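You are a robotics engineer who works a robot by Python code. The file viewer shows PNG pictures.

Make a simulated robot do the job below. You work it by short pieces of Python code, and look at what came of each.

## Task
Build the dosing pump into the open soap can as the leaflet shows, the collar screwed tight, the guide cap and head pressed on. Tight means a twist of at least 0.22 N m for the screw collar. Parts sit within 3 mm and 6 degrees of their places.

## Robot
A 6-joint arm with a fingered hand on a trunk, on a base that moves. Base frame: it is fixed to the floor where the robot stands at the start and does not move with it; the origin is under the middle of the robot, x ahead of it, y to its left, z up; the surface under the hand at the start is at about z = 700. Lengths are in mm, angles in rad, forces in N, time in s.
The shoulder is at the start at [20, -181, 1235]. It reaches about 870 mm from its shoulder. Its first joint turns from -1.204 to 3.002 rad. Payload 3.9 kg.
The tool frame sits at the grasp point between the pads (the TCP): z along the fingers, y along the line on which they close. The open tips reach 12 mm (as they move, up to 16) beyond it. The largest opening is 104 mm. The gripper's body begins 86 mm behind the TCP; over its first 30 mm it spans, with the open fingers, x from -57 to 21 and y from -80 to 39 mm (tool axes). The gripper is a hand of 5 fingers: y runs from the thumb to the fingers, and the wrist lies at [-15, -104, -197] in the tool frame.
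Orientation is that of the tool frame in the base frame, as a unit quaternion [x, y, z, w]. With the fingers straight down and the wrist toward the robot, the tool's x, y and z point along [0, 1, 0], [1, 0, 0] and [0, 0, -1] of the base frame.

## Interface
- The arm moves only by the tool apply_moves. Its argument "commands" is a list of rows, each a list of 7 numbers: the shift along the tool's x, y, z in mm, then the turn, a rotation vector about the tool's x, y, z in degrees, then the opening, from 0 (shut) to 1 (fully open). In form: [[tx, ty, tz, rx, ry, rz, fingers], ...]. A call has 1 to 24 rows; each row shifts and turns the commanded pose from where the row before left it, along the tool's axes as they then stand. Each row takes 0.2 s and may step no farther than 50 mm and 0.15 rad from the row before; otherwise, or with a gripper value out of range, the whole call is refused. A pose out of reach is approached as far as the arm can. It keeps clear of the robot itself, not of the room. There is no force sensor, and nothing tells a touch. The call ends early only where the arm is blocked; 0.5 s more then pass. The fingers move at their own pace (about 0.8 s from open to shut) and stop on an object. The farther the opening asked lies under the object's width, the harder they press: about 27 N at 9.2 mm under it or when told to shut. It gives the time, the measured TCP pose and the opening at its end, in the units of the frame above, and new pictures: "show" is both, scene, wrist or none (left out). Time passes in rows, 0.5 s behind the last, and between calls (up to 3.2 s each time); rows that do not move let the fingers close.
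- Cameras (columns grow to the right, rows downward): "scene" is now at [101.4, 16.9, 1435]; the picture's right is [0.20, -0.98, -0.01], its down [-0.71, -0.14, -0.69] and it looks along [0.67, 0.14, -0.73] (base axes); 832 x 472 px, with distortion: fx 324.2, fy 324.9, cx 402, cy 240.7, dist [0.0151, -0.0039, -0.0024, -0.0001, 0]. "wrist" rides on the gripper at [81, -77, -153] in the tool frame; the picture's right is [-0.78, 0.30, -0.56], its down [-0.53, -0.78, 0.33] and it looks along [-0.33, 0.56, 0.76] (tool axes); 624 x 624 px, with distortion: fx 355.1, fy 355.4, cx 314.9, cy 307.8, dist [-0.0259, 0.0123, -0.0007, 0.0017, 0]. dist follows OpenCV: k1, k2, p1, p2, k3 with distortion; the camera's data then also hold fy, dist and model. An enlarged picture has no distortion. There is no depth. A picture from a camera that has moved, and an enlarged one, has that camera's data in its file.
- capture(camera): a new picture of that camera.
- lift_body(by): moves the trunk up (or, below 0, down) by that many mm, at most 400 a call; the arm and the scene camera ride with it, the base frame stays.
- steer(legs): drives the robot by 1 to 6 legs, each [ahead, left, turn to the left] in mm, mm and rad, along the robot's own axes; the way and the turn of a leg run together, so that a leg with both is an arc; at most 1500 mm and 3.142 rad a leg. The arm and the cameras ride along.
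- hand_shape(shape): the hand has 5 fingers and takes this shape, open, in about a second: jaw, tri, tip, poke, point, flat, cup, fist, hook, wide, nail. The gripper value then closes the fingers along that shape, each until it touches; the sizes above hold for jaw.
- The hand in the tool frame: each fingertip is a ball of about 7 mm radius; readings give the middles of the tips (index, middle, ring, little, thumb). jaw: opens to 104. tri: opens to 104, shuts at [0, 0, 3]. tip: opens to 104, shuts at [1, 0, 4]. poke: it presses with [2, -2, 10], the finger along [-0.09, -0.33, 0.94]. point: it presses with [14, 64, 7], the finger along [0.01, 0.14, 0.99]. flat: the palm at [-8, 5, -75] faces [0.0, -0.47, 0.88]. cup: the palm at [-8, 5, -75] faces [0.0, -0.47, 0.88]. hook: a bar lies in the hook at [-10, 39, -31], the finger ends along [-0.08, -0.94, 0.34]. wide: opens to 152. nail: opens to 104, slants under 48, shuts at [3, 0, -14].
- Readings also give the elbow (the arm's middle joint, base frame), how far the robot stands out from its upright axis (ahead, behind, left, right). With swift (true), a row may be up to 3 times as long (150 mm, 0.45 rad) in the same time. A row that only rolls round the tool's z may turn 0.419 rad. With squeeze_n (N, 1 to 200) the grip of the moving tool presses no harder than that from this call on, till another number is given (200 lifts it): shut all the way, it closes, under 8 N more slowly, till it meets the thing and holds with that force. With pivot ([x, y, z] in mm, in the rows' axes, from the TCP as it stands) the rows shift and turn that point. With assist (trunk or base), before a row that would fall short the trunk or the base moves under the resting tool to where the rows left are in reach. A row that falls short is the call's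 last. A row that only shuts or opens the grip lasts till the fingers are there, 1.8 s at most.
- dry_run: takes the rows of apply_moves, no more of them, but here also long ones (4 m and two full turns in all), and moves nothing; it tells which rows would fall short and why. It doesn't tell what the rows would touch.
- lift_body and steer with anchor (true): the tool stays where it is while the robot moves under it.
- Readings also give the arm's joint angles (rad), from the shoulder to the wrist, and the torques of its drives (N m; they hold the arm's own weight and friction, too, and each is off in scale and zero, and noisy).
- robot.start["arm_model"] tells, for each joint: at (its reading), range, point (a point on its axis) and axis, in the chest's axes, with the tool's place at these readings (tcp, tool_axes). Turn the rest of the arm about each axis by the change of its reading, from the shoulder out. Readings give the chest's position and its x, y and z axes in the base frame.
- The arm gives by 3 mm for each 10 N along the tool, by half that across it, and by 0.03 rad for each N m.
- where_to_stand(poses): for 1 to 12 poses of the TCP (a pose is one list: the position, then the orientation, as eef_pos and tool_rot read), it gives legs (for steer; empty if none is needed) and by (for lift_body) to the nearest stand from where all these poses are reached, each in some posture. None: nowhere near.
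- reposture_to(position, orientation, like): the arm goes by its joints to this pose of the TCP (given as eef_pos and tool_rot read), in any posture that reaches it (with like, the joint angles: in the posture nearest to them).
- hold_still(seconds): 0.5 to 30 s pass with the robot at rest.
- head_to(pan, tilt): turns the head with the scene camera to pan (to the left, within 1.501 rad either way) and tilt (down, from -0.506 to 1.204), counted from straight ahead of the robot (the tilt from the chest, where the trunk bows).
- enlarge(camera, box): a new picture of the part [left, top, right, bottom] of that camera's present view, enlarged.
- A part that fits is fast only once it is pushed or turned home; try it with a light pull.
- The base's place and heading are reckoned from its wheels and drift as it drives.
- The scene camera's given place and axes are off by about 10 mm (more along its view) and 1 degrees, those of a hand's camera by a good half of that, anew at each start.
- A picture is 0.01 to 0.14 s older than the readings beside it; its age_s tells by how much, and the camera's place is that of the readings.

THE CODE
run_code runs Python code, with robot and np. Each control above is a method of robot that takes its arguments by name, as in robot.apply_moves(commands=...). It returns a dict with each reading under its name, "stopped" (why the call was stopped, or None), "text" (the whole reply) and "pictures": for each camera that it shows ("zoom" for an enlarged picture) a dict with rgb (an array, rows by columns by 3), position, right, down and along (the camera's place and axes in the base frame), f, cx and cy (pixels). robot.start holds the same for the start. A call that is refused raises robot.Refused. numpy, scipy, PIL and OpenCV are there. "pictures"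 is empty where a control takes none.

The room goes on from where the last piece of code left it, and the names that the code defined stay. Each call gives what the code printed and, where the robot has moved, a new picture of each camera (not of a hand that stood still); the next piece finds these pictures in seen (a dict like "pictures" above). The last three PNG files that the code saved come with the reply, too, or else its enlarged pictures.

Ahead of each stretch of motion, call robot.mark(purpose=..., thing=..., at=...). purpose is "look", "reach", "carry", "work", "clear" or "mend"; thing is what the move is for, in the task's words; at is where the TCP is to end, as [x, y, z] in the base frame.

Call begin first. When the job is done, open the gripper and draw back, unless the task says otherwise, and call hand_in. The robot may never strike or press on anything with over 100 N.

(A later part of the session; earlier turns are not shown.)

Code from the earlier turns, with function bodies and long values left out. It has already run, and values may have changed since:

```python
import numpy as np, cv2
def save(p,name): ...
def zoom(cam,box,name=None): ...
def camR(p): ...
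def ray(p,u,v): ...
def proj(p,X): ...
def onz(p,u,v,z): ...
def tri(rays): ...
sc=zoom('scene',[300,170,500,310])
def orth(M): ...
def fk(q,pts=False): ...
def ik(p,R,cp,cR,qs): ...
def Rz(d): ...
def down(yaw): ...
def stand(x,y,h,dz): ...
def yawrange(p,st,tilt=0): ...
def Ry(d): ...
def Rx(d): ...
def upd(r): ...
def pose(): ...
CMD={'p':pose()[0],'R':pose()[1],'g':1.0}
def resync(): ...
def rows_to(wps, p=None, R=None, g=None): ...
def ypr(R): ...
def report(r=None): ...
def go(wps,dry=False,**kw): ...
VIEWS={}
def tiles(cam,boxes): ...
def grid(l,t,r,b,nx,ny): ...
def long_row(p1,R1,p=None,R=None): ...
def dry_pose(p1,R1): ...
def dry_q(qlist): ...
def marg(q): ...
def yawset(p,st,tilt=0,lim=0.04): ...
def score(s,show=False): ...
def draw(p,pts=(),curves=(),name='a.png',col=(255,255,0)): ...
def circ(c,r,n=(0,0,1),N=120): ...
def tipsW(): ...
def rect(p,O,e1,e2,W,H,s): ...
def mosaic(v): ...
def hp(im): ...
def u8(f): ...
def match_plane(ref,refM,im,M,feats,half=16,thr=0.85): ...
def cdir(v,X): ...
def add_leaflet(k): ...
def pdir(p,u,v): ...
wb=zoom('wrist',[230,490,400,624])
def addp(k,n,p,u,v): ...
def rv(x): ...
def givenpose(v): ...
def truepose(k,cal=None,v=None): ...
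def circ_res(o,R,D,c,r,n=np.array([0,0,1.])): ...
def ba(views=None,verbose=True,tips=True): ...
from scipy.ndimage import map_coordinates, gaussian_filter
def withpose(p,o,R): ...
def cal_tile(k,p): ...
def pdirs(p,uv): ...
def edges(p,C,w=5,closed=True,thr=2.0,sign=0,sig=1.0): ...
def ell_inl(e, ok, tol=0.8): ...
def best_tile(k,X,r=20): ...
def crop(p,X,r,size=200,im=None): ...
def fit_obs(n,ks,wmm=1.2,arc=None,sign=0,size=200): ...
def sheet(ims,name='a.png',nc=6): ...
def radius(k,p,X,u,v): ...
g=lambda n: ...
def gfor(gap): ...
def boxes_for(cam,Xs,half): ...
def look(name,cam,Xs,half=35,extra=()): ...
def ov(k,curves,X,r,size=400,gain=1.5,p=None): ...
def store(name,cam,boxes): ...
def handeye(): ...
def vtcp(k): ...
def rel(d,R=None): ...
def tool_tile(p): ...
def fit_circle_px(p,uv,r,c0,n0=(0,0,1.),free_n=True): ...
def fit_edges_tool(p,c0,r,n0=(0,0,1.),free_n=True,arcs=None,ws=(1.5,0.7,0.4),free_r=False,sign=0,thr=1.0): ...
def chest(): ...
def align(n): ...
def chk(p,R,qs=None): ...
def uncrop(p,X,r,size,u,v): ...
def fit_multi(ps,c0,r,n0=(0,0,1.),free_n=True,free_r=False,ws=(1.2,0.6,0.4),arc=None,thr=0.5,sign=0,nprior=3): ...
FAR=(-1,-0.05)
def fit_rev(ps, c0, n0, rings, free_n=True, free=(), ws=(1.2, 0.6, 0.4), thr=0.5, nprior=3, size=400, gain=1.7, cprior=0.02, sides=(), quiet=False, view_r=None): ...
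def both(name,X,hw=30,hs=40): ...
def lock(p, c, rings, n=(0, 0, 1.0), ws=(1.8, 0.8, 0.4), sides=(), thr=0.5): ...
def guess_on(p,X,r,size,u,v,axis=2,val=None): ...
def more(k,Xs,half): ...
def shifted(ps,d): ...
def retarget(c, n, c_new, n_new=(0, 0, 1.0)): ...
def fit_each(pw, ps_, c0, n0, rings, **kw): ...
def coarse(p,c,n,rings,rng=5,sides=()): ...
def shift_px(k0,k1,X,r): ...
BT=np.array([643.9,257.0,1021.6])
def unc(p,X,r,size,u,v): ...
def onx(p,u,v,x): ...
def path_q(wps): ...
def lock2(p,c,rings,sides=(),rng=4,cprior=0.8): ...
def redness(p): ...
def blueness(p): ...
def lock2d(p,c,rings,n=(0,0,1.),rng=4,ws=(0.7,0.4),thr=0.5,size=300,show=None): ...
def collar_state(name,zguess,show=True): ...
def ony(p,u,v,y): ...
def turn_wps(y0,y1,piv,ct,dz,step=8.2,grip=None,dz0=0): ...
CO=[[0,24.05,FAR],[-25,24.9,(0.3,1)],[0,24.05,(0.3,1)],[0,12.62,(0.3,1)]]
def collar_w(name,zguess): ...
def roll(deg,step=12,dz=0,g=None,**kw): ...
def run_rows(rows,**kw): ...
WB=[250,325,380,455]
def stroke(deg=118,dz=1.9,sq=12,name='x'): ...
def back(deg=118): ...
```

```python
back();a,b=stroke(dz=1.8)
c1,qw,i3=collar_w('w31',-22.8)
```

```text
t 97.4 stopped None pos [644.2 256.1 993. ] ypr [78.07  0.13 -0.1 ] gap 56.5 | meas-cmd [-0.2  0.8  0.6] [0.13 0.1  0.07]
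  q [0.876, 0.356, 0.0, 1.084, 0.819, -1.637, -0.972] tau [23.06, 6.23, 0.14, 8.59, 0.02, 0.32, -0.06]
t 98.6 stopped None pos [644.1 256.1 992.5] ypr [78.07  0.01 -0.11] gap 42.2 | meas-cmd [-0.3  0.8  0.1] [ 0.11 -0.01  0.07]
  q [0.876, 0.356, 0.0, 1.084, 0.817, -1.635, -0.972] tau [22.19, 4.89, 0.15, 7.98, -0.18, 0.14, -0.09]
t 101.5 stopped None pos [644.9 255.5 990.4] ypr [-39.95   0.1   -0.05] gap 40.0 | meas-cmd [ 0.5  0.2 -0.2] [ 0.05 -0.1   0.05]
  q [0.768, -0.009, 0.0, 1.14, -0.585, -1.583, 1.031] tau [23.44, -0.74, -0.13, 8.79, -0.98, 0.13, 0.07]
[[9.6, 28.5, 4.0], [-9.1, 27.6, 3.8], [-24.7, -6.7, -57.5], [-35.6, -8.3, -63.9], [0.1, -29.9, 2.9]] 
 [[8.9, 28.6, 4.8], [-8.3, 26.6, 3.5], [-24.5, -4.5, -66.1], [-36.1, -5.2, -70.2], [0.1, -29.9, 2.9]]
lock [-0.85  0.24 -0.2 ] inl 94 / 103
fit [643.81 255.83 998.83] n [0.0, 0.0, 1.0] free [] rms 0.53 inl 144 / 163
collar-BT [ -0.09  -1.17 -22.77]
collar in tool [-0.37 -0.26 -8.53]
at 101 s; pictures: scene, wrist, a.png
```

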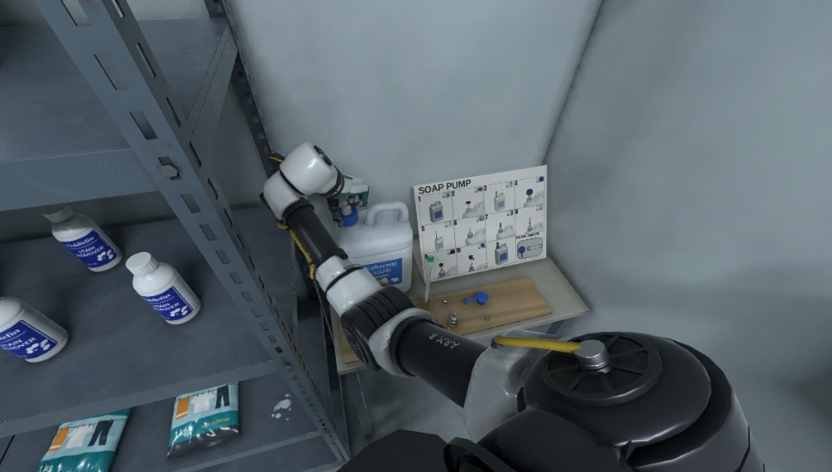

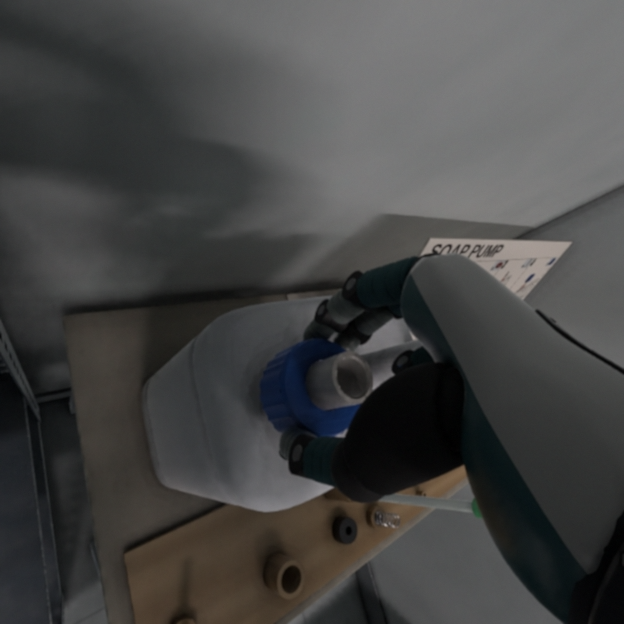

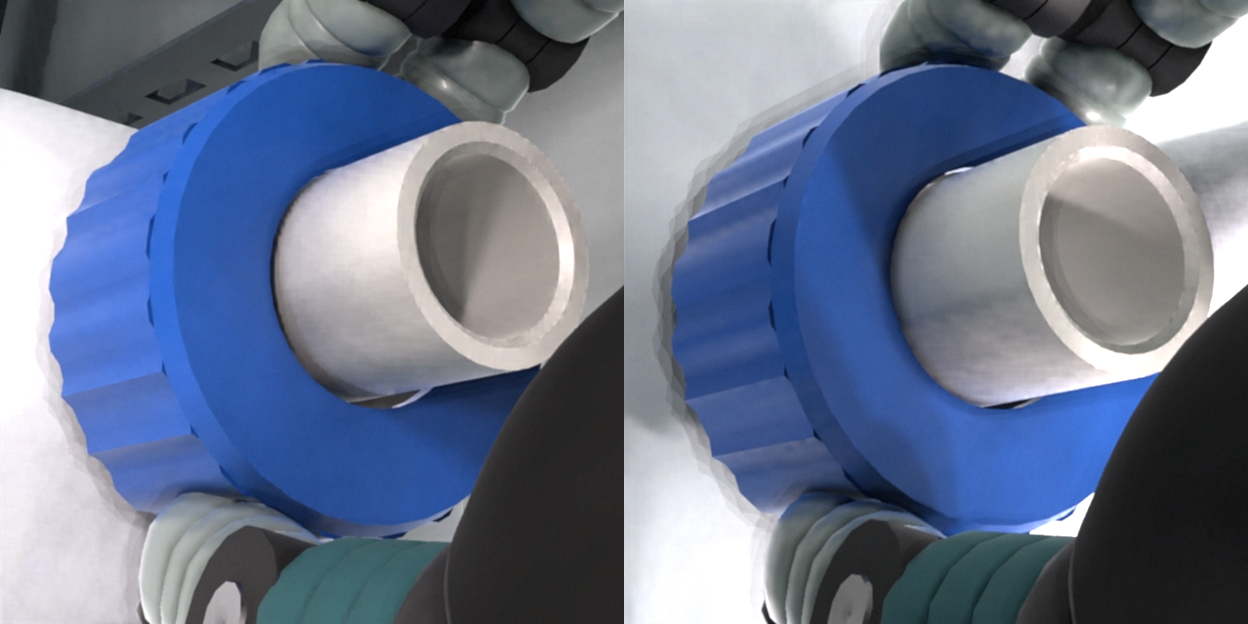

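```python
def rib_profile(z):
    p=tool_tile(z);c0=coarse(p,[0,0,-8],[0,0,-1],CO,4)
    c,n,_,_=fit_rev([p],c0,[0,0,-1],CO,free_n=False,ws=(0.8,0.4),thr=0.15,cprior=0.6,quiet=True)
    t=np.radians(np.arange(-100,10,0.25));rr=np.arange(23,27,0.05)
    X=c+np.stack([np.outer(np.cos(t),rr),np.outer(np.sin(t),rr),np.full((len(t),len(rr)),25.)],-1)
    uv=proj(p,X.reshape(-1,3));B_=gaussian_filter(blueness(p)['rgb'][...,0].astype(float),1)
    V=map_coordinates(B_,[uv[:,1],uv[:,0]],order=1).reshape(len(t),-1);prof=(V>0.5*np.median(V[:,0])).sum(1)*0.05
    prof=gaussian_filter(prof,2)-gaussian_filter(prof,40);prof=np.clip(prof,-0.5,0.5)[:];w=np.hanning(len(t))*(np.degrees(t)>-88)
    return t,prof*w,c
def rib_phase(z,N=None):
    t,f,c=rib_profile(z)
    if N is None: return {k:round(abs((f*np.exp(-1j*k*t)).sum()),1) for k in range(18,32)}
    return np.degrees(-np.angle((f*np.exp(-1j*N*t)).sum())/N),c
print(rib_phase(a));print([rib_phase(x,24) for x in(a,b)])
```

```text
{18: np.float64(16.7), 19: np.float64(12.9), 20: np.float64(7.4), 21: np.float64(10.9), 22: np.float64(20.4), 23: np.float64(28.4), 24: np.float64(33.0), 25: np.float64(33.7), 26: np.float64(31.3), 27: np.float64(27.3), 28: np.float64(22.9), 29: np.float64(19.2), 30: np.float64(16.1), 31: np.float64(13.2)}
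[(np.float64(-0.9265550319862395), array([-0.49, -0.17, -8.89])), (np.float64(-1.7593320270508552), array([-0.39, -0.25, -8.48]))]
at 101 s; pictures: none, as the robot has not moved
```

```python
back()
r=run_rows([[0,0,0,0,0,0,0]],squeeze_n=14);zs=[zoom('wrist',WB)];ph0,c_=rib_phase(zs[0],24);print('start',ph0,c_,r['fingertips'])
done=0
for step in (40,20,20,20,18):
    r=run_rows(roll(step,step=7,dz=step*0.015,g=0));done+=step
    z=zoom('wrist',WB);zs.append(z);ph,c_=rib_phase(z,24);dp=(ph-ph0+7.5)%15-7.5
    print('turned',done,'rib shift',round(dp,1),c_,r['fingertips'][:2],r['fingertips'][4])
    if abs(dp)>2.5: break
sheet([np.clip(cv2.resize(x['rgb'],(460,460),interpolation=cv2.INTER_AREA)*1.8,0,255).astype(np.uint8) for x in zs],nc=3)
```

```text
t 104.7 stopped None pos [642.4 258.2 991.5] ypr [78.18  0.05 -0.46] gap 57.2 | meas-cmd [-2.   2.9  0.9] [ 0.46 -0.05  0.18]
  q [0.869, 0.358, 0.0, 1.093, 0.826, -1.634, -0.972] tau [21.95, 6.29, -0.14, 9.08, -0.06, 0.35, 0.03]
t 106.4 stopped None pos [643.5 256.2 991.1] ypr [78.07  0.15 -0.33] gap 43.0 | meas-cmd [-0.9  0.9  0.5] [0.35 0.08 0.07]
  q [0.871, 0.356, 0.0, 1.087, 0.824, -1.632, -0.972] tau [24.78, 6.62, 0.15, 9.65, -0.01, 0.65, -0.1]
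start -4.541209030962236 [-1.18 -0.64 -8.51] [[8.9, 26.7, 3.5], [-8.8, 26.8, 3.3], [-24.7, -6.9, -61.6], [-35.6, -8.2, -68.5], [0.2, -31.5, 2.5]]
t 108.0 stopped None pos [643.  257.2 990.8] ypr [37.9   0.15 -0.31] gap 42.1 | meas-cmd [-1.4  1.9  0.8] [ 0.31 -0.15 -0.1 ]
  q [0.658, 0.284, 0.0, 1.435, 0.428, -1.457, -0.241] tau [24.11, 8.45, 0.1, 11.64, -1.41, 1.12, -0.11]
turned 40 rib shift -1.1 [-1.12 -0.38 -7.81] [[8.9, 26.7, 3.5], [-9.0, 27.3, 3.8]] [0.2, -31.5, 2.5]
t 108.9 stopped None pos [643.1 257.6 990.4] ypr [17.82  0.3  -0.21] gap 42.2 | meas-cmd [-1.3  2.3  0.7] [ 0.35 -0.11 -0.18]
  q [0.632, 0.194, 0.0, 1.464, 0.124, -1.442, 0.082] tau [22.04, 5.99, 0.07, 10.86, -1.37, 0.75, -0.01]
turned 60 rib shift -2.0 [-1.5  -0.39 -8.  ] [[8.9, 26.7, 3.5], [-9.0, 27.3, 3.8]] [-1.0, -31.0, 3.9]
t 109.8 stopped None pos [644.3 256.7 989.6] ypr [-1.94  0.24 -0.08] gap 42.2 | meas-cmd [-0.1  1.4  0.2] [ 0.24 -0.09  0.06]
  q [0.644, 0.105, 0.0, 1.417, -0.169, -1.456, 0.396] tau [21.68, 4.06, -0.16, 9.63, -1.51, 0.0, -0.07]
turned 80 rib shift -2.0 [-1.27 -0.24 -7.97] [[8.9, 26.7, 3.5], [-7.7, 27.1, 4.1]] [-0.4, -30.8, 3.7]
t 110.7 stopped None pos [644.7 256.3 989.4] ypr [-21.86   0.16  -0.38] gap 42.0 | meas-cmd [0.3 1.  0.3] [ 0.   -0.41  0.14]
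  q [0.693, 0.031, 0.0, 1.297, -0.428, -1.499, 0.723] tau [22.98, 2.89, 0.09, 10.18, -1.54, 0.18, 0.01]
turned 100 rib shift -2.1 [-1.07 -0.39 -7.94] [[8.9, 26.7, 3.5], [-7.7, 27.1, 4.1]] [-0.4, -30.8, 3.7]
t 111.6 stopped None pos [643.5 257.1 989. ] ypr [-39.95   0.01  -0.26] gap 42.0 | meas-cmd [-0.9   1.8   0.17] [-0.16 -0.2   0.05]
  q [0.766, -0.009, 0.0, 1.138, -0.588, -1.578, 1.031] tau [23.84, 0.8, 0.18, 9.31, -1.62, -0.1, 0.02]
turned 118 rib shift -1.7 [-1.08 -0.41 -7.92] [[8.9, 26.7, 3.5], [-7.7, 27.1, 4.1]] [-0.4, -30.8, 3.7]
at 112 s; pictures: scene, wrist, a.png
```

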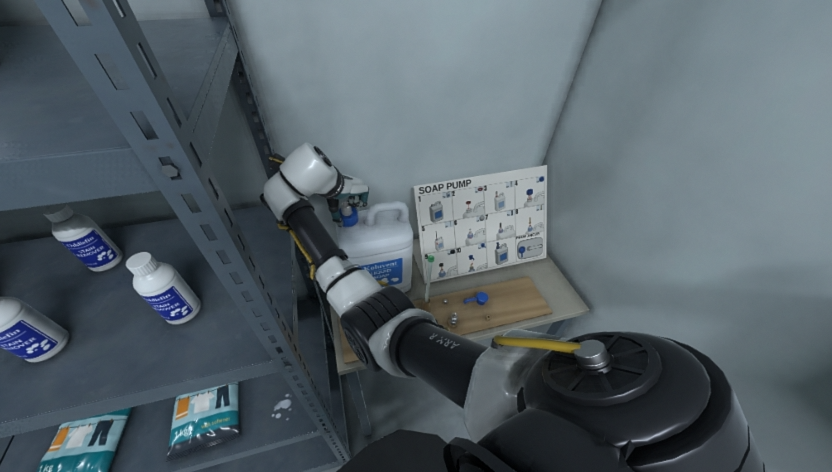

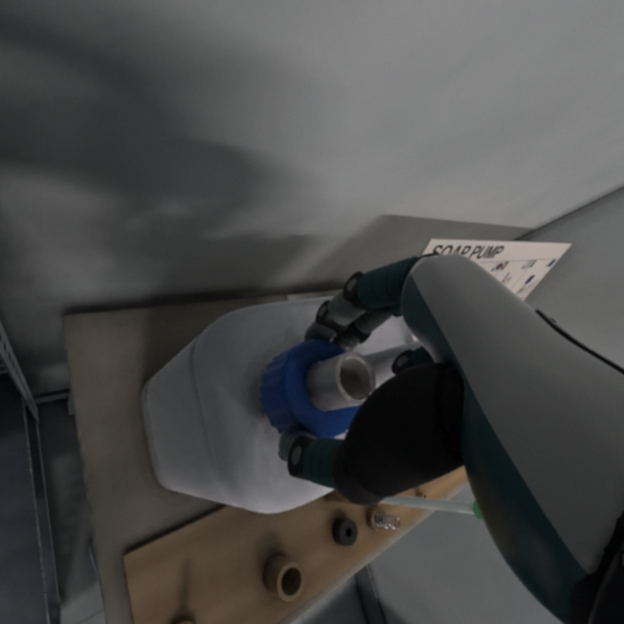

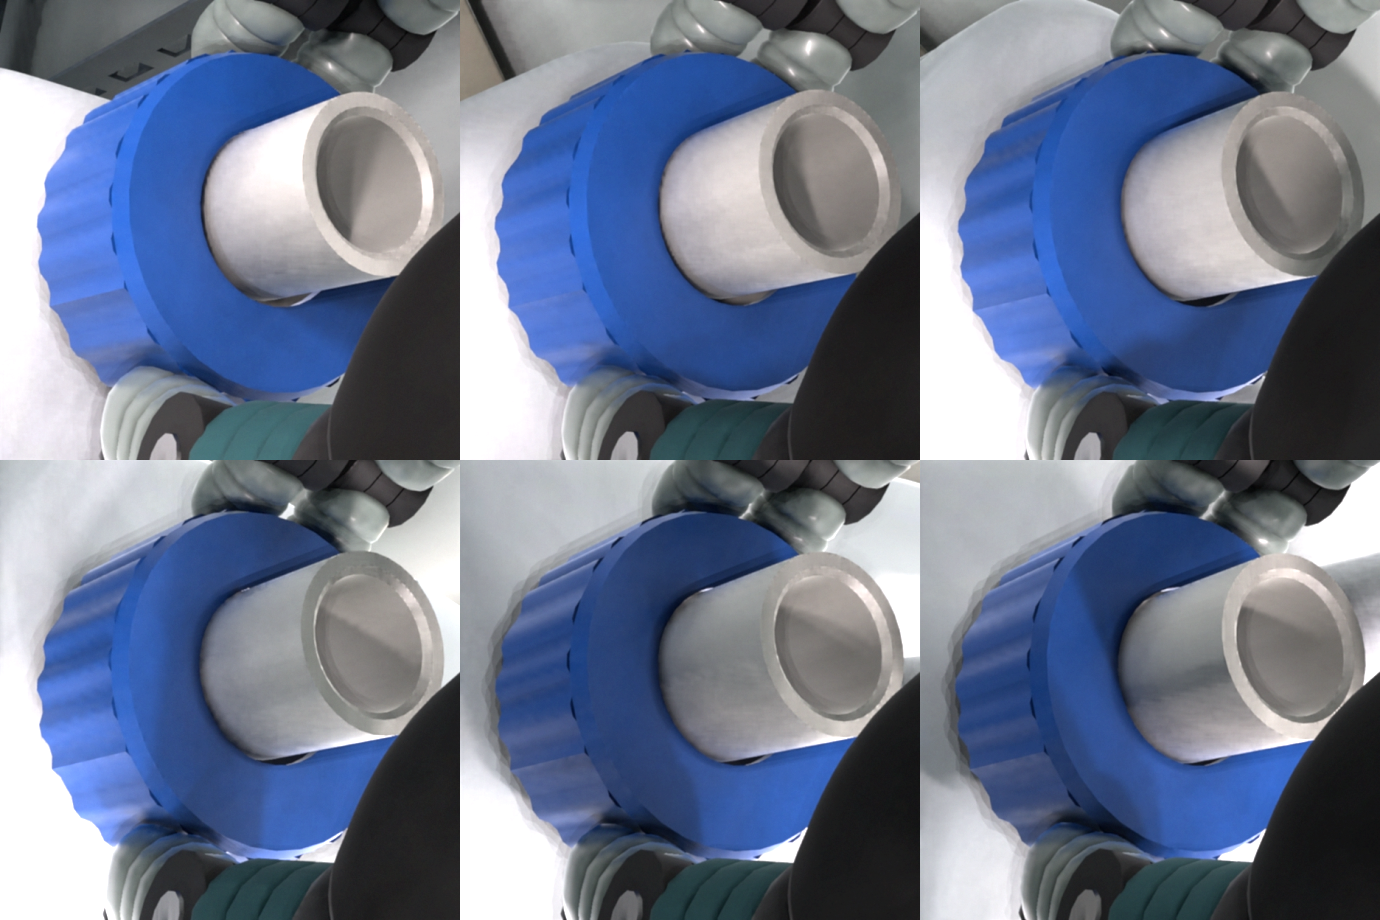

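```python
back()
c1,n1,qw,qs=collar_state('32',-24.5,show=False)
r=run_rows([[0,0,0,0,0,0,0]],squeeze_n=14);zs=[zoom('wrist',WB)];ph0,c_=rib_phase(zs[0],24);print('start',ph0,c_,r['fingertips'])
done=0
for step in (20,20,20,20,20):
    r=run_rows(roll(step,step=7,dz=step*0.008,g=0));done+=step
    z=zoom('wrist',WB);zs.append(z);ph,c_=rib_phase(z,24);dp=(ph-ph0+7.5)%15-7.5
    print('turned',done,'rib shift',round(dp,1),c_,r['fingertips'][:2],r['fingertips'][4])
    if abs(dp)>3: break
sheet([np.clip(cv2.resize(x['rgb'],(460,460),interpolation=cv2.INTER_AREA)*1.8,0,255).astype(np.uint8) for x in zs],nc=3)
```

```text
t 115.3 stopped None pos [643.9 256.4 989.5] ypr [78.07 -0.07 -0.47] gap 56.9 | meas-cmd [-0.5   1.1   0.67] [ 0.44 -0.16  0.07]
  q [0.871, 0.358, 0.0, 1.084, 0.822, -1.627, -0.977] tau [23.06, 5.75, 0.05, 8.77, 0.04, 0.32, -0.05]
lock [-0.39 -0.05 -0.34] inl 88 / 104
lock [0.15 0.29 0.18] inl 78 / 82
fit [643.86 256.33 997.57] n [0.006, -0.001, 1.0] free [] rms 0.42 inl 302 / 329
collar-BT [ -0.04  -0.67 -24.03]
t 117.4 stopped None pos [643.8 256.5 989.5] ypr [77.94  0.02 -0.23] gap 41.2 | meas-cmd [-0.6   1.2   0.67] [ 0.23 -0.02 -0.06]
  q [0.869, 0.358, 0.0, 1.087, 0.822, -1.628, -0.976] tau [22.78, 6.32, -0.02, 9.9, -0.01, 0.1, 0.03]
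start -6.206993851494901 [-0.23 -0.19 -8.53] [[8.7, 27.0, 4.1], [-9.1, 28.2, 3.6], [-25.2, -6.3, -64.6], [-37.5, -6.1, -70.1], [-0.6, -30.2, 3.1]]
t 118.4 stopped None pos [643.4 256.6 987.7] ypr [58.31 -0.1  -0.5 ] gap 40.5 | meas-cmd [-1.    1.3  -0.97] [ 0.38 -0.35  0.31]
  q [0.73, 0.344, 0.0, 1.319, 0.681, -1.518, -0.595] tau [23.15, 7.1, 0.02, 9.47, -0.5, 0.67, 0.05]
turned 20 rib shift -4.9 [-1.55  0.05 -8.24] [[8.7, 27.0, 4.1], [-9.1, 28.2, 3.6]] [-2.6, -30.3, 3.3]
at 118 s; pictures: scene, wrist, a.png
```

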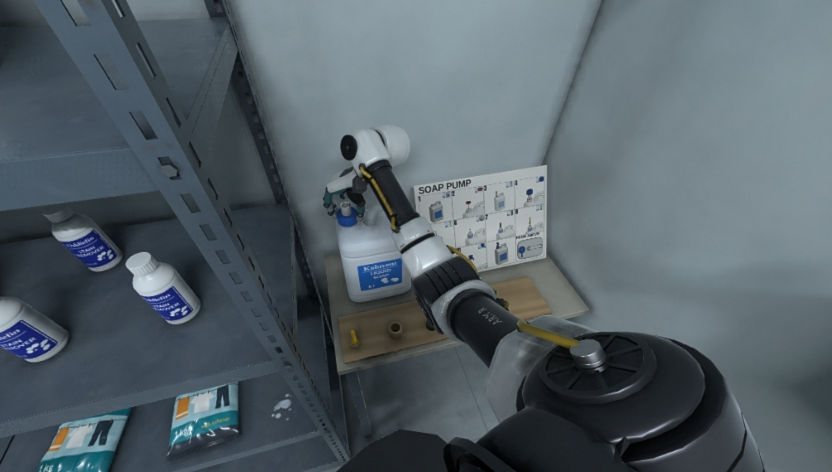

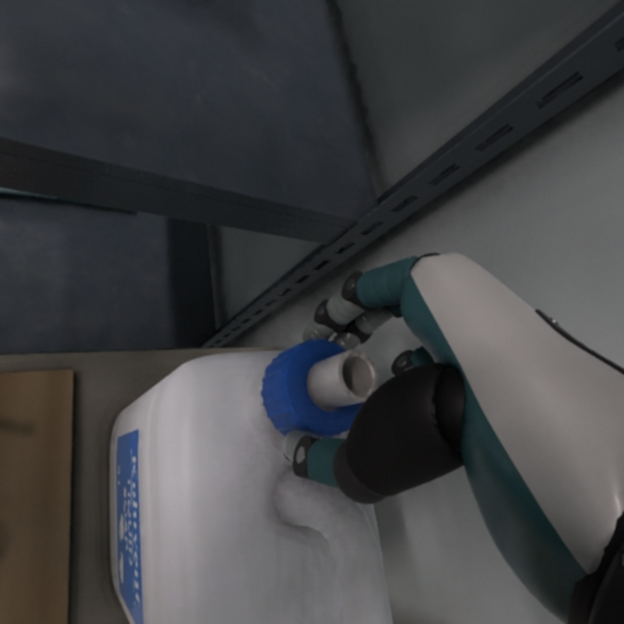

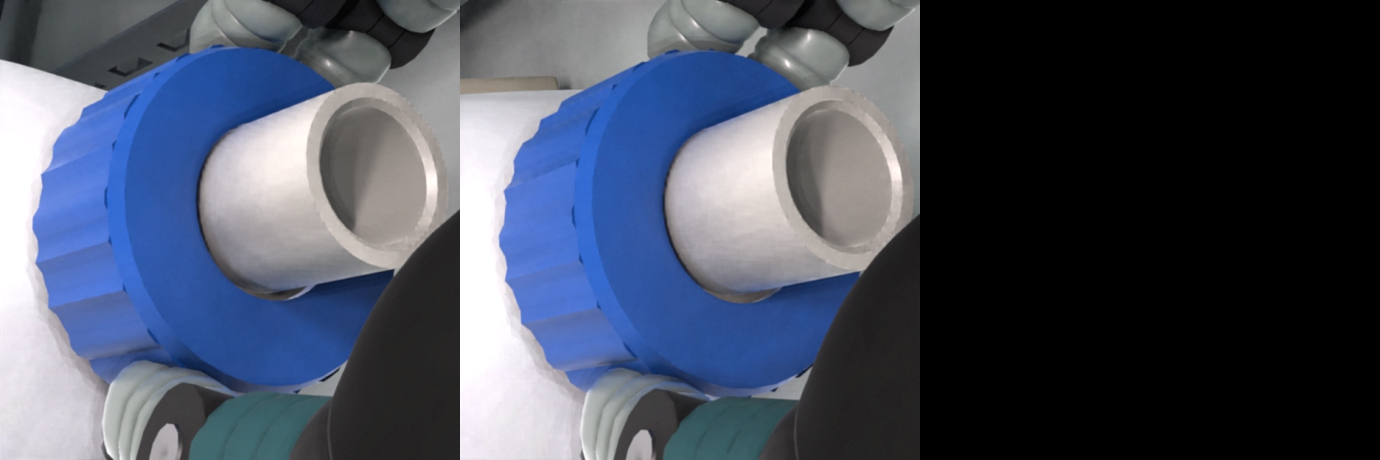

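```python
def wrap(x): return (x+7.5)%15-7.5
last=ph;zs=[zs[-1]]
for i in range(4):
    r=run_rows(roll(6,step=3,g=0))
    z=zoom('wrist',WB);zs.append(z);ph,c_=rib_phase(z,24)
    print('   rib step',round(wrap(ph-last),1),c_,r['fingertips'][:2],r['fingertips'][4]);d_=wrap(ph-last);last=ph
    if d_<-5 and i>=1: break
sheet([np.clip(cv2.resize(x['rgb'],(460,460),interpolation=cv2.INTER_AREA)*1.8,0,255).astype(np.uint8) for x in zs],nc=3)
```

```text
t 119.3 stopped None pos [643.8 256.7 987.7] ypr [52.55  0.15 -0.43] gap 39.9 | meas-cmd [-0.6   1.4  -0.97] [ 0.43 -0.15  0.55]
  q [0.705, 0.332, 0.0, 1.358, 0.618, -1.496, -0.49] tau [23.37, 7.11, -0.05, 9.61, -0.7, 0.85, 0.13]
   rib step -1.5 [-1.27 -0.08 -8.06] [[9.7, 26.5, 3.8], [-7.1, 27.7, 4.3]] [-1.8, -30.1, 2.9]
t 120.1 stopped None pos [643.5 256.6 987.8] ypr [47.04  0.42 -0.45] gap 39.9 | meas-cmd [-0.9   1.3  -0.87] [ 0.62 -0.    1.04]
  q [0.679, 0.319, 0.0, 1.398, 0.559, -1.478, -0.391] tau [21.58, 9.27, 0.02, 10.03, -1.21, 0.58, 0.27]
   rib step -2.5 [-1.43  0.21 -8.  ] [[9.8, 27.1, 4.1], [-7.1, 27.7, 4.3]] [-3.7, -30.1, 2.7]
t 120.9 stopped None pos [644.6 256.1 989.2] ypr [40.82  0.13 -0.57] gap 39.3 | meas-cmd [0.2  0.8  0.53] [ 0.47 -0.35  0.82]
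  q [0.661, 0.297, 0.0, 1.426, 0.469, -1.461, -0.291] tau [21.37, 5.59, 0.02, 10.3, -0.77, 0.51, 0.54]
   rib step -4.4 [ 0.49  0.13 -7.78] [[9.3, 28.4, 3.8], [-7.1, 27.7, 4.3]] [-3.3, -29.2, 2.6]
t 121.5 stopped None pos [644.2 256.5 989.2] ypr [35.23 -0.15 -0.21] gap 39.2 | meas-cmd [-0.2   1.2   0.53] [-0.01 -0.26  1.23]
  q [0.648, 0.271, 0.0, 1.449, 0.379, -1.452, -0.197] tau [20.36, 4.14, -0.1, 10.62, -0.42, 0.21, 0.69]
   rib step -5.1 [-0.07  0.04 -7.88] [[9.2, 27.0, 3.8], [-7.1, 27.7, 4.3]] [-4.6, -28.5, 2.1]
at 122 s; pictures: scene, wrist, a.png
```

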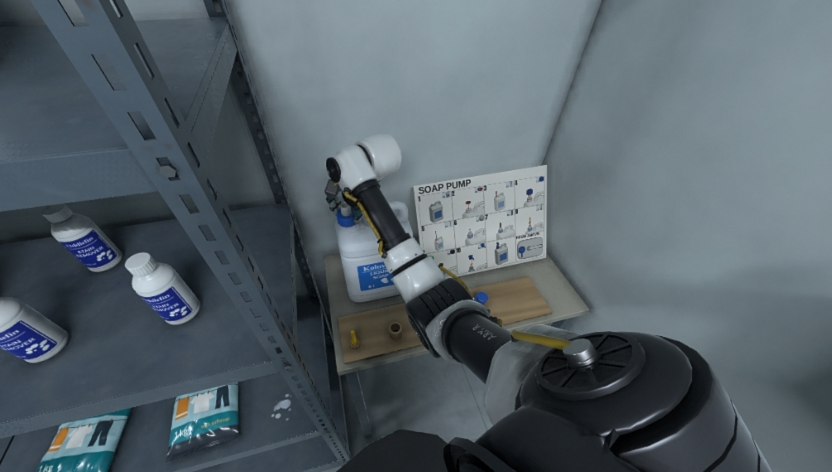

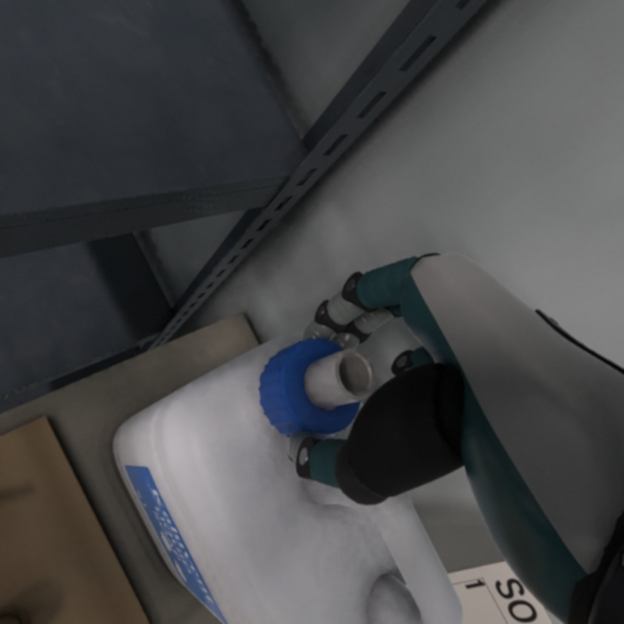

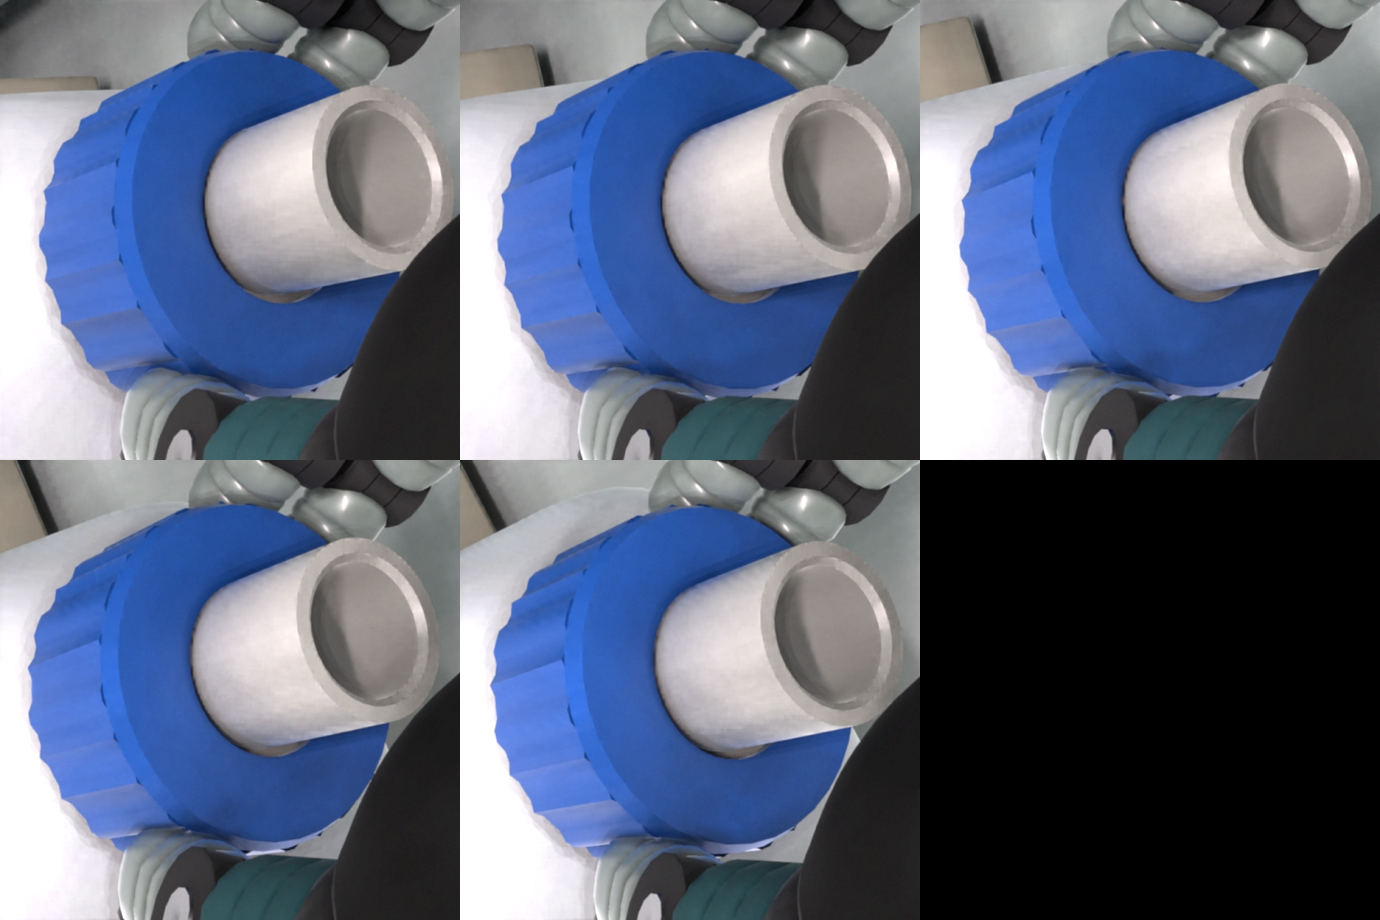

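```python
robot.mark(purpose='clear',thing='screw collar',at=[630,245,1055])
p0=CMD['p'].copy()
r=go([(None,None,0.56),(p0+[0,0,30],None,None,30),(p0+[-12,-12,66],None,0.5,40)])
v=look('w33','wrist',[BT+[0,0,-20]],[42]);pw=cal_tile('w33',v['tiles'][0])
s=look('s33','scene',[g('tube')-[0,0,20],g('tube')-[0,0,110],g('tube')-[0,0,190],g('piston')-[0,0,30],np.array([585,215,800.])],50)
print('can label shift',shift_px('s19','s33',np.array([585,215,800.]),35),'piston',shift_px('s11','s33',g('piston')-[0,0,30],30))
st=chest()
print('yaw -60..-15|0..75|90..120')
for p in [(506,82,934),(506,82,990),(545,160,1060),(555,220,1150),(560,240,1260),(600,250,1260),(644,257,1260),(644,257,1150),(644,257,1030)]:
    print(p,[yawset(p,st,t) for t in(0,-20,20)],yawset(p,(st[0]+[0,0,45],st[1])))
sheet([np.clip(pw['rgb']*1.6,0,255).astype(np.uint8)],nc=1)
```

```text
t 123.4 stopped None pos [ 632.1  243.2 1054.7] ypr [34.05 -0.2  -0.11] gap 50.8 | meas-cmd [-0.3  -0.1   0.03] [-0.11 -0.2   0.05]
  q [0.702, 0.314, 0.0, 1.581, 0.41, -1.632, -0.127] tau [20.7, 5.07, -0.15, 7.91, -0.44, 0.47, -0.03]
can label shift (array([0., 0.]), 0.99) piston (array([0., 0.]), 0.97)
yaw -60..-15|0..75|90..120
(506, 82, 934) ['####|######|###', '.###|######|###', '####|######|#..'] ####|######|###
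(506, 82, 990) ['.###|#....#|##.', '..##|###...|.##', '###.|...###|#..'] ####|######|###
(545, 160, 1060) ['..##|######|#..', '..##|######|###', '####|######|...'] .###|######|##.
(555, 220, 1150) ['....|...###|...', '...#|###.##|##.', '...#|#####.|...'] ..##|######|...
(560, 240, 1260) ['....|......|...', '....|......|...', '....|......|...'] ....|......|...
(600, 250, 1260) ['....|......|...', '....|#.....|...', '....|......|...'] ....|......|...
(644, 257, 1260) ['.###|####..|...', '..##|######|...', '####|#####.|...'] .###|#####.|...
(644, 257, 1150) ['####|######|##.', '.###|######|##.', '####|#####.|...'] ####|######|##.
(644, 257, 1030) ['####|######|#..', '.###|######|###', '####|#####.|...'] ####|######|#..
at 123 s; pictures: scene, wrist, a.png
```

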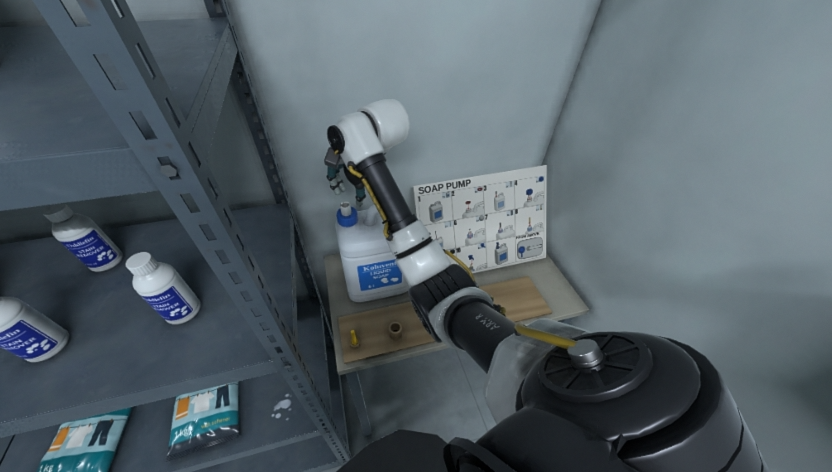

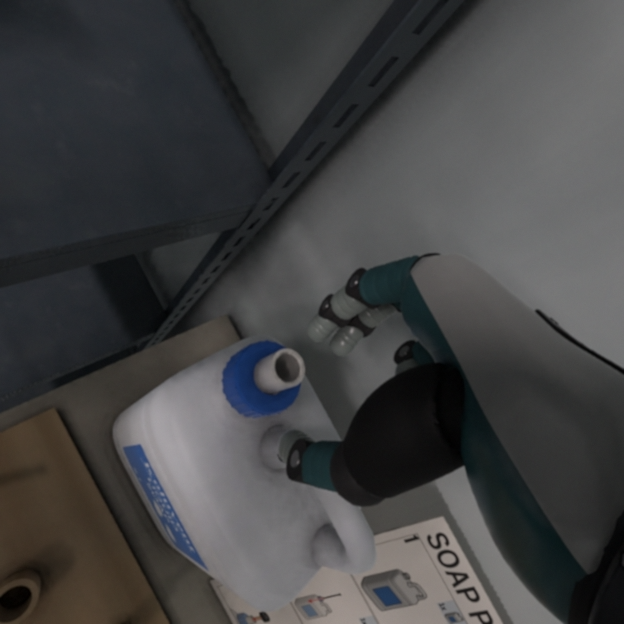

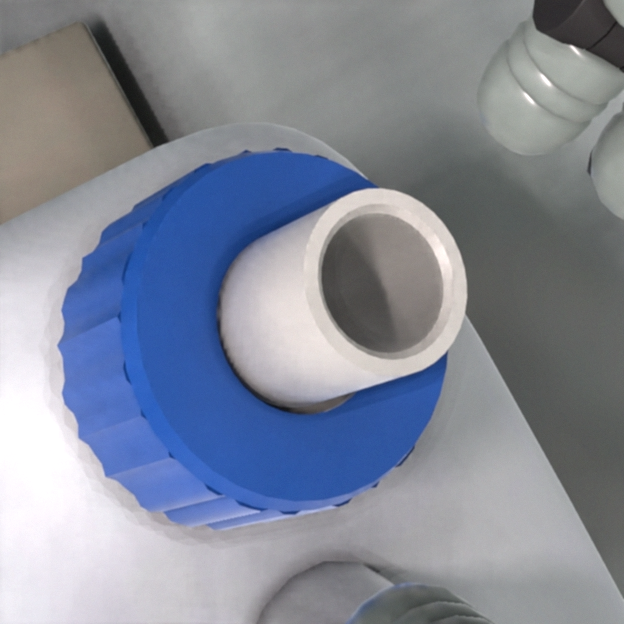

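```python
TT=g('tube').copy()
tw=cal_tile('w2',wb);ts=[cal_tile('s33',t) for t in VIEWS['s33']['tiles'][:3]]
VIEWS['s33']['tiles']+=tiles('scene',boxes_for('scene',[TT],20))
TUBE=[[0,7.7,FAR],[-8,7.7,(0.3,1)]]
pp=[tw,cal_tile('s33',VIEWS['s33']['tiles'][-1]),cal_tile('s0',sc)]
c,n,fr,ims=fit_rev(pp,TT,[0,0,1],TUBE,free_n=True,sides=[[-100,-25,4.5]],free=[('r',0,1),('r',1,0),('r',1,1),('s',0,2)],ws=(1.5,0.8,0.4),size=400,view_r=24,nprior=1)
sheet(ims+[ov(None,[circ(c+dz*n,r_) for dz,r_ in((-182,9.5),(-228,9.5))],TT-[0,0,200],45,400,1.5,ts[2])],nc=4)
TT,TN=c.copy(),n.copy()
for yaw in (0,20,40):
    print(yaw,[chk(p,down(yaw))[0][[1,4]] for p in [(506,82,934),(506,82,990),(570,70,1090),(635,70,1200),(644,110,1258),(644,180,1258),(644,257,1258)]],[chk(p,down(yaw))[1] for p in [(506,82,990),(570,70,1090),(635,70,1200),(644,110,1258),(644,180,1258)]])
```

```text
fit [506.11  82.24 938.26] n [0.001, -0.003, 1.0] free [ 8.28 -7.15  8.    4.55] rms 0.33 inl 312 / 336
0 [array([ 0.78, -1.29]), array([ 1.  , -1.34]), array([ 0.95, -1.59]), array([ 0.67, -1.88]), array([ 0.49, -1.98]), array([ 0.3 , -1.98]), array([ 0.11, -1.92])] [np.float64(0.0), np.float64(0.0), np.float64(0.0), np.float64(0.0), np.float64(0.0)]
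20 [array([ 1.02, -0.99]), array([ 1.38, -0.88]), array([ 1.21, -1.26]), array([ 0.78, -1.8 ]), array([ 0.58, -1.95]), array([ 0.39, -1.97]), array([ 0.19, -1.94])] [np.float64(7.2), np.float64(0.0), np.float64(0.0), np.float64(0.0), np.float64(0.0)]
40 [array([ 1.18, -0.8 ]), array([ 1.48, -0.7 ]), array([ 1.26, -1.19]), array([ 0.82, -1.8 ]), array([ 0.64, -1.95]), array([ 0.47, -1.97]), array([ 0.28, -1.95])] [np.float64(11.7), np.float64(0.0), np.float64(0.0), np.float64(0.0), np.float64(0.0)]
at 123 s; pictures: a.png
```

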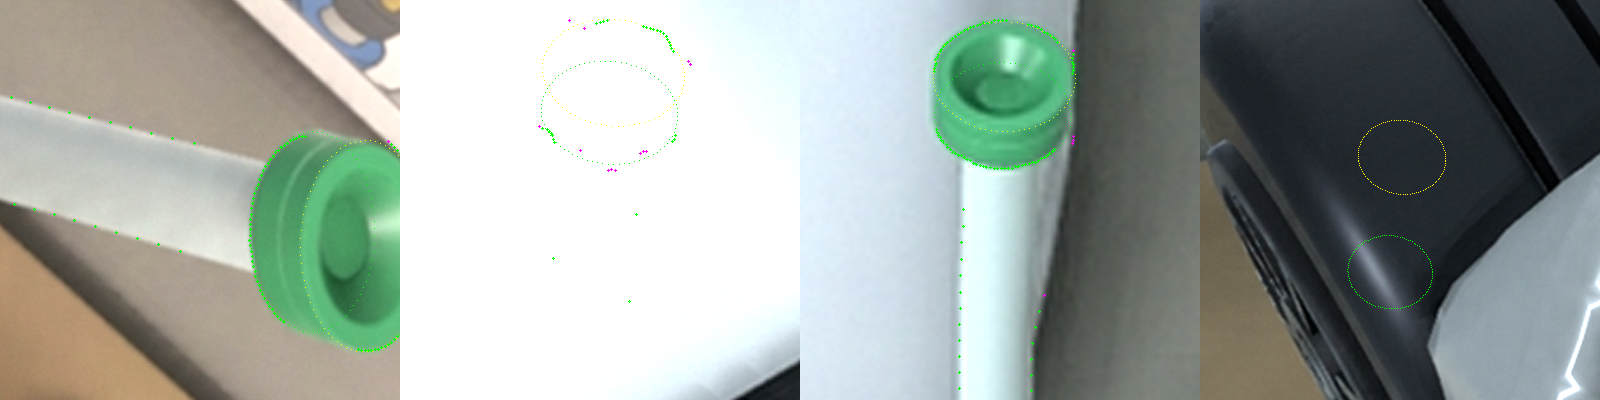

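```python
TUBE=[[0,8.2,FAR],[-7.2,8.05,(0.3,1)]]
Rt=down(-5)
wp=[((560,165,1040),down(14),0.4,45),(TT+[0,0,28]-[-0.3,2.5,0]+Rt@[0,3,0],Rt,0.32,40)]
Q=path_q(wp);print(len(Q),Q[:,[4,9,10]].T)
txt=robot.dry_run(commands=rows_to(wp)[0])['text'];print(txt[:60])
if 'every row' in txt:
    robot.mark(purpose='reach',thing='dip tube with the green valve seat',at=[506,82,938])
    r=go(wp);print(r['fingertips'])
    v=look('w34','wrist',[TT-[0,0,8]],[28]);pw=cal_tile('w34',v['tiles'][0])
    c,n,fr,ims=fit_rev([pw],coarse(pw,TT,[0,0,1],TUBE),[0,0,1],TUBE,free_n=False,sides=[[-70,-20,4.55]],ws=(1,0.6,0.3),size=600,cprior=1.0,view_r=26)
    p,R=vtcp('w34');print('in tool',R.T@(c-p));sheet(ims,nc=1)
```

```text
7 [[0.37 0.44 0.52 0.59 0.66 0.74 0.82]
 [0.   0.   0.   0.   0.   0.   0.  ]
 [0.36 0.35 0.34 0.4  0.45 0.43 0.41]]
every row is in reach
fingertips at the last pose, as now be
t 125.9 stopped None pos [508.9  79.6 965.6] ypr [-4.78  0.33 -0.15] gap 31.6 | meas-cmd [-0.5   0.12 -0.66] [ 0.32 -0.18  0.22]
  q [-0.115, 0.826, 0.0, 2.112, 0.346, -1.403, 0.895] tau [7.91, 12.21, 0.0, 6.3, -1.36, 0.42, -0.03]
[[8.5, 24.4, 3.5], [-8.8, 23.9, 4.4], [-24.3, -6.8, -55.0], [-37.2, -7.6, -61.3], [0.1, -24.9, 2.6]]
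fit [506.59  81.44 938.69] n [0.0, 0.0, 1.0] free [] rms 0.43 inl 145 / 153
in tool [ 1.47 -2.47 26.55]
at 126 s; pictures: scene, wrist, a.png
```

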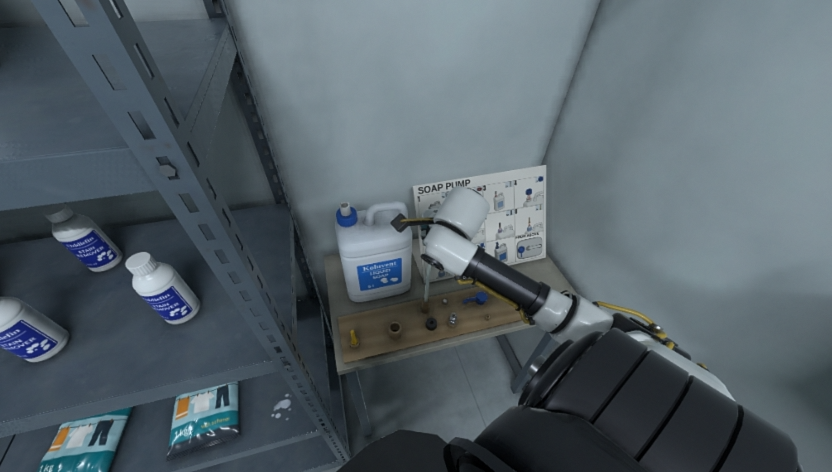

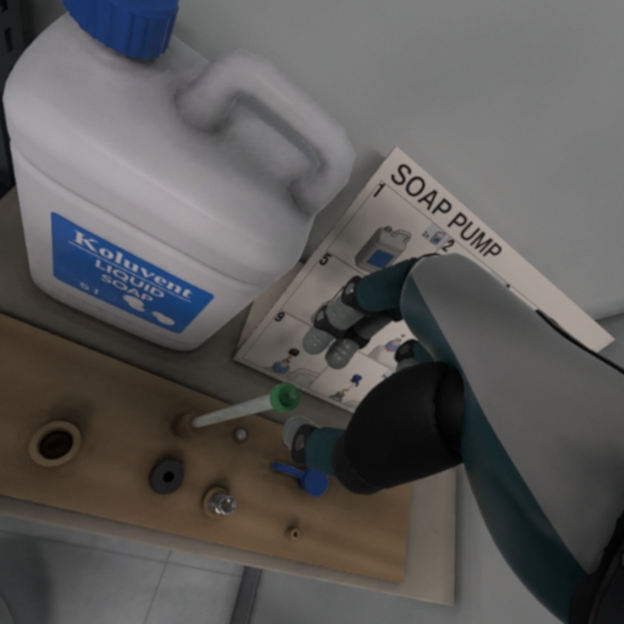

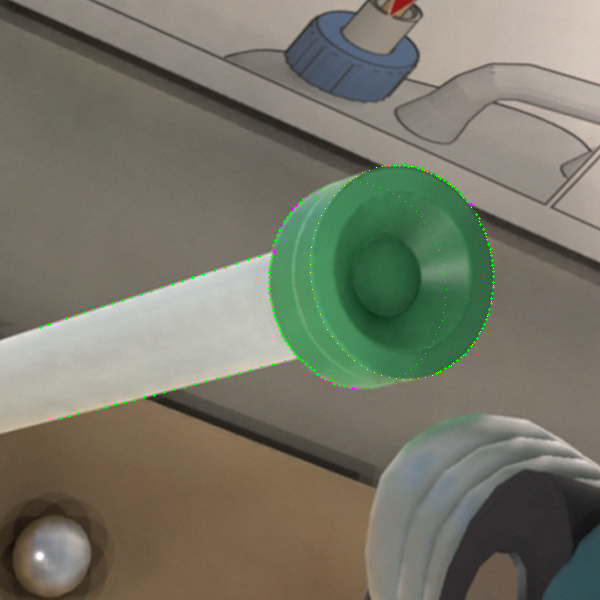

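```python
more('w34',[g('cap'),np.array([445,20,745.]),g('ball'),g('head')],38)
TW=c.copy()
d=R.T@(c+[0,0,-3.6]-p)-[0,-2.3,2.7];print(d)
r=go([(rel([d[0],d[1],d[2]-10]),None,None,20),(rel(d),None,0.26,10)])
r=go([(None,None,0.0)],squeeze_n=4);print(r['fingertips'])
def tube_inhand(c0,n0,L=(-190,-25)):
    z1=tool_tile(zoom('wrist',[265,340,369,444]));z2=tool_tile(zoom('wrist',[170,330,330,490]))
    c,n,fr,ims=fit_rev([z1],coarse(z1,c0,n0,TUBE),n0,TUBE,free_n=False,ws=(0.8,0.4,0.3),size=600,cprior=0.6,view_r=24,quiet=True)
    return c,z1,z2,ims
c,z1,z2,ims=tube_inhand([0,-2.3,-0.9],[0,0,-1]);print(c)
sheet(ims+[cv2.resize(np.clip(z2['rgb']*1.7,0,255).astype(np.uint8),(600,600))],nc=2)
```

```text
[ 1.45 -0.18 27.45]
t 126.8 stopped None pos [508.   83.5 938. ] ypr [-4.62  0.33 -0.15] gap 26.8 | meas-cmd [-1.35  2.56 -0.81] [ 0.32 -0.18  0.38]
  q [-0.12, 0.737, 0.0, 2.058, 0.278, -1.36, 0.836] tau [8.84, 11.67, 0.09, 6.86, -1.3, 0.38, -0.06]
t 128.2 stopped None pos [508.4  83.4 937.9] ypr [-4.78  0.33 -0.15] gap 10.0 | meas-cmd [-0.95  2.46 -0.91] [ 0.32 -0.18  0.22]
  q [-0.119, 0.737, 0.0, 2.056, 0.278, -1.358, 0.836] tau [7.97, 11.45, 0.17, 7.06, -1.32, 0.36, -0.05]
[[8.5, 10.7, 3.7], [-9.0, 10.4, 4.3], [-24.8, -6.9, -58.0], [-35.7, -7.6, -63.9], [1.0, -14.3, 2.8]]
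[-0.15 -0.43 -1.04]
at 128 s; pictures: scene, wrist, a.png
```

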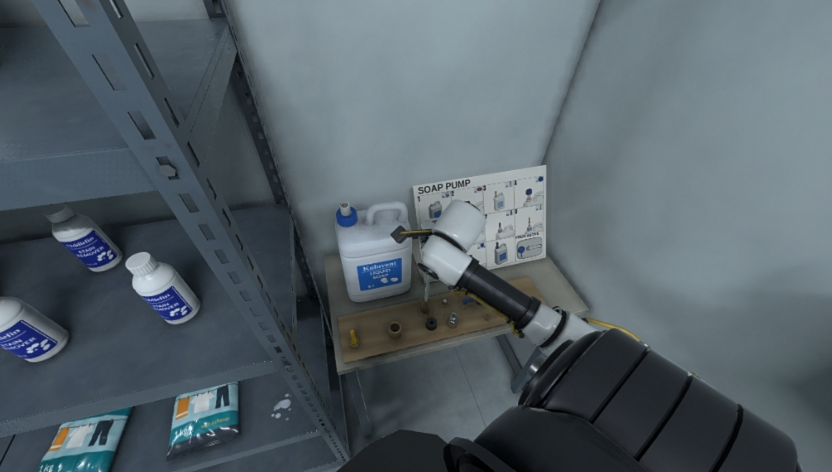

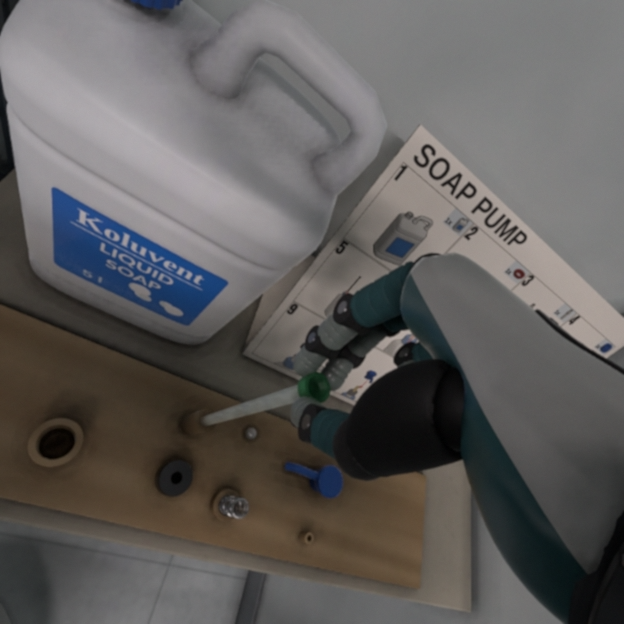

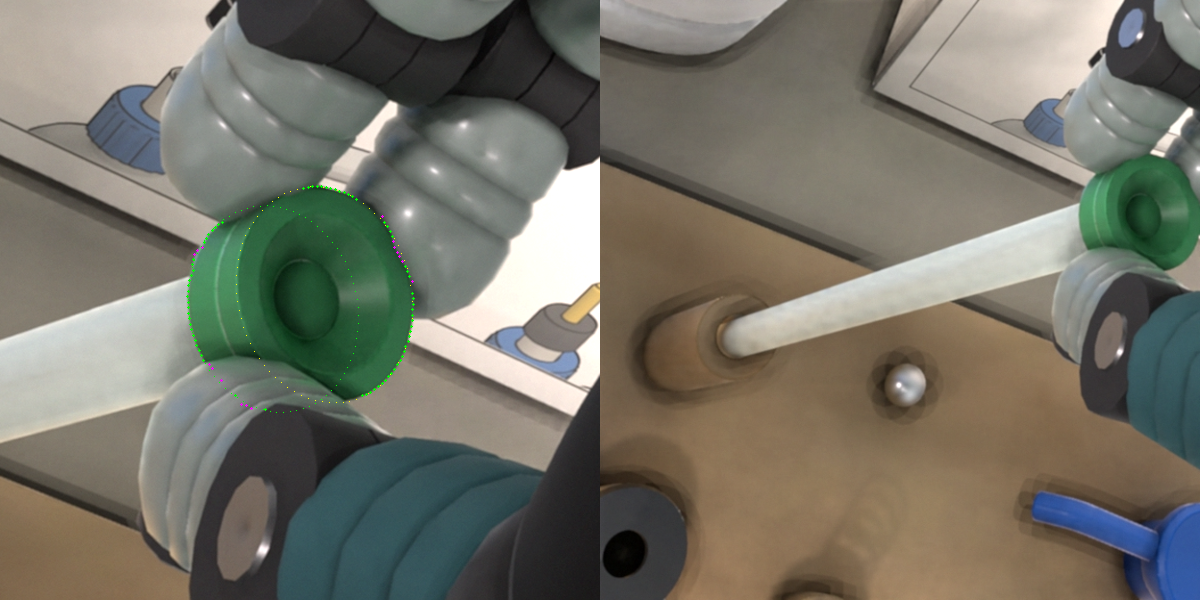

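```python
robot.mark(purpose='carry',thing='dip tube into the pump body',at=[644,257,1034])
p0=CMD['p'].copy()
r=go([(p0+[-0.7,0,16],None,None,8),(p0+[-1,0,62],None,None,16)]);print(r['fingertips'])
c,z1,z2,ims=tube_inhand(c,[0,0,-1]);print(c)
sheet(ims+[cv2.resize(np.clip(z2['rgb']*1.7,0,255).astype(np.uint8),(600,600))],nc=2)
p,R=pose();s=look('s35','scene',[p+[0,0,-190]],70);save(s['tiles'][0],'b.png')
```

```text
t 130.6 stopped None pos [508.   81.4 999.6] ypr [-4.78  0.33 -0.15] gap 8.3 | meas-cmd [-0.35  0.46 -1.21] [ 0.32 -0.18  0.22]
  q [-0.103, 0.941, 0.0, 2.178, 0.435, -1.449, 0.974] tau [9.01, 13.18, -0.21, 5.5, -1.37, 0.28, 0.0]
[[9.0, 8.6, 4.3], [-9.0, 10.4, 4.3], [-24.6, -5.0, -61.5], [-36.6, -7.1, -66.8], [1.0, -14.3, 2.8]]
[-0.05 -0.34 -0.68]
at 131 s; pictures: scene, wrist, a.png, b.png
```

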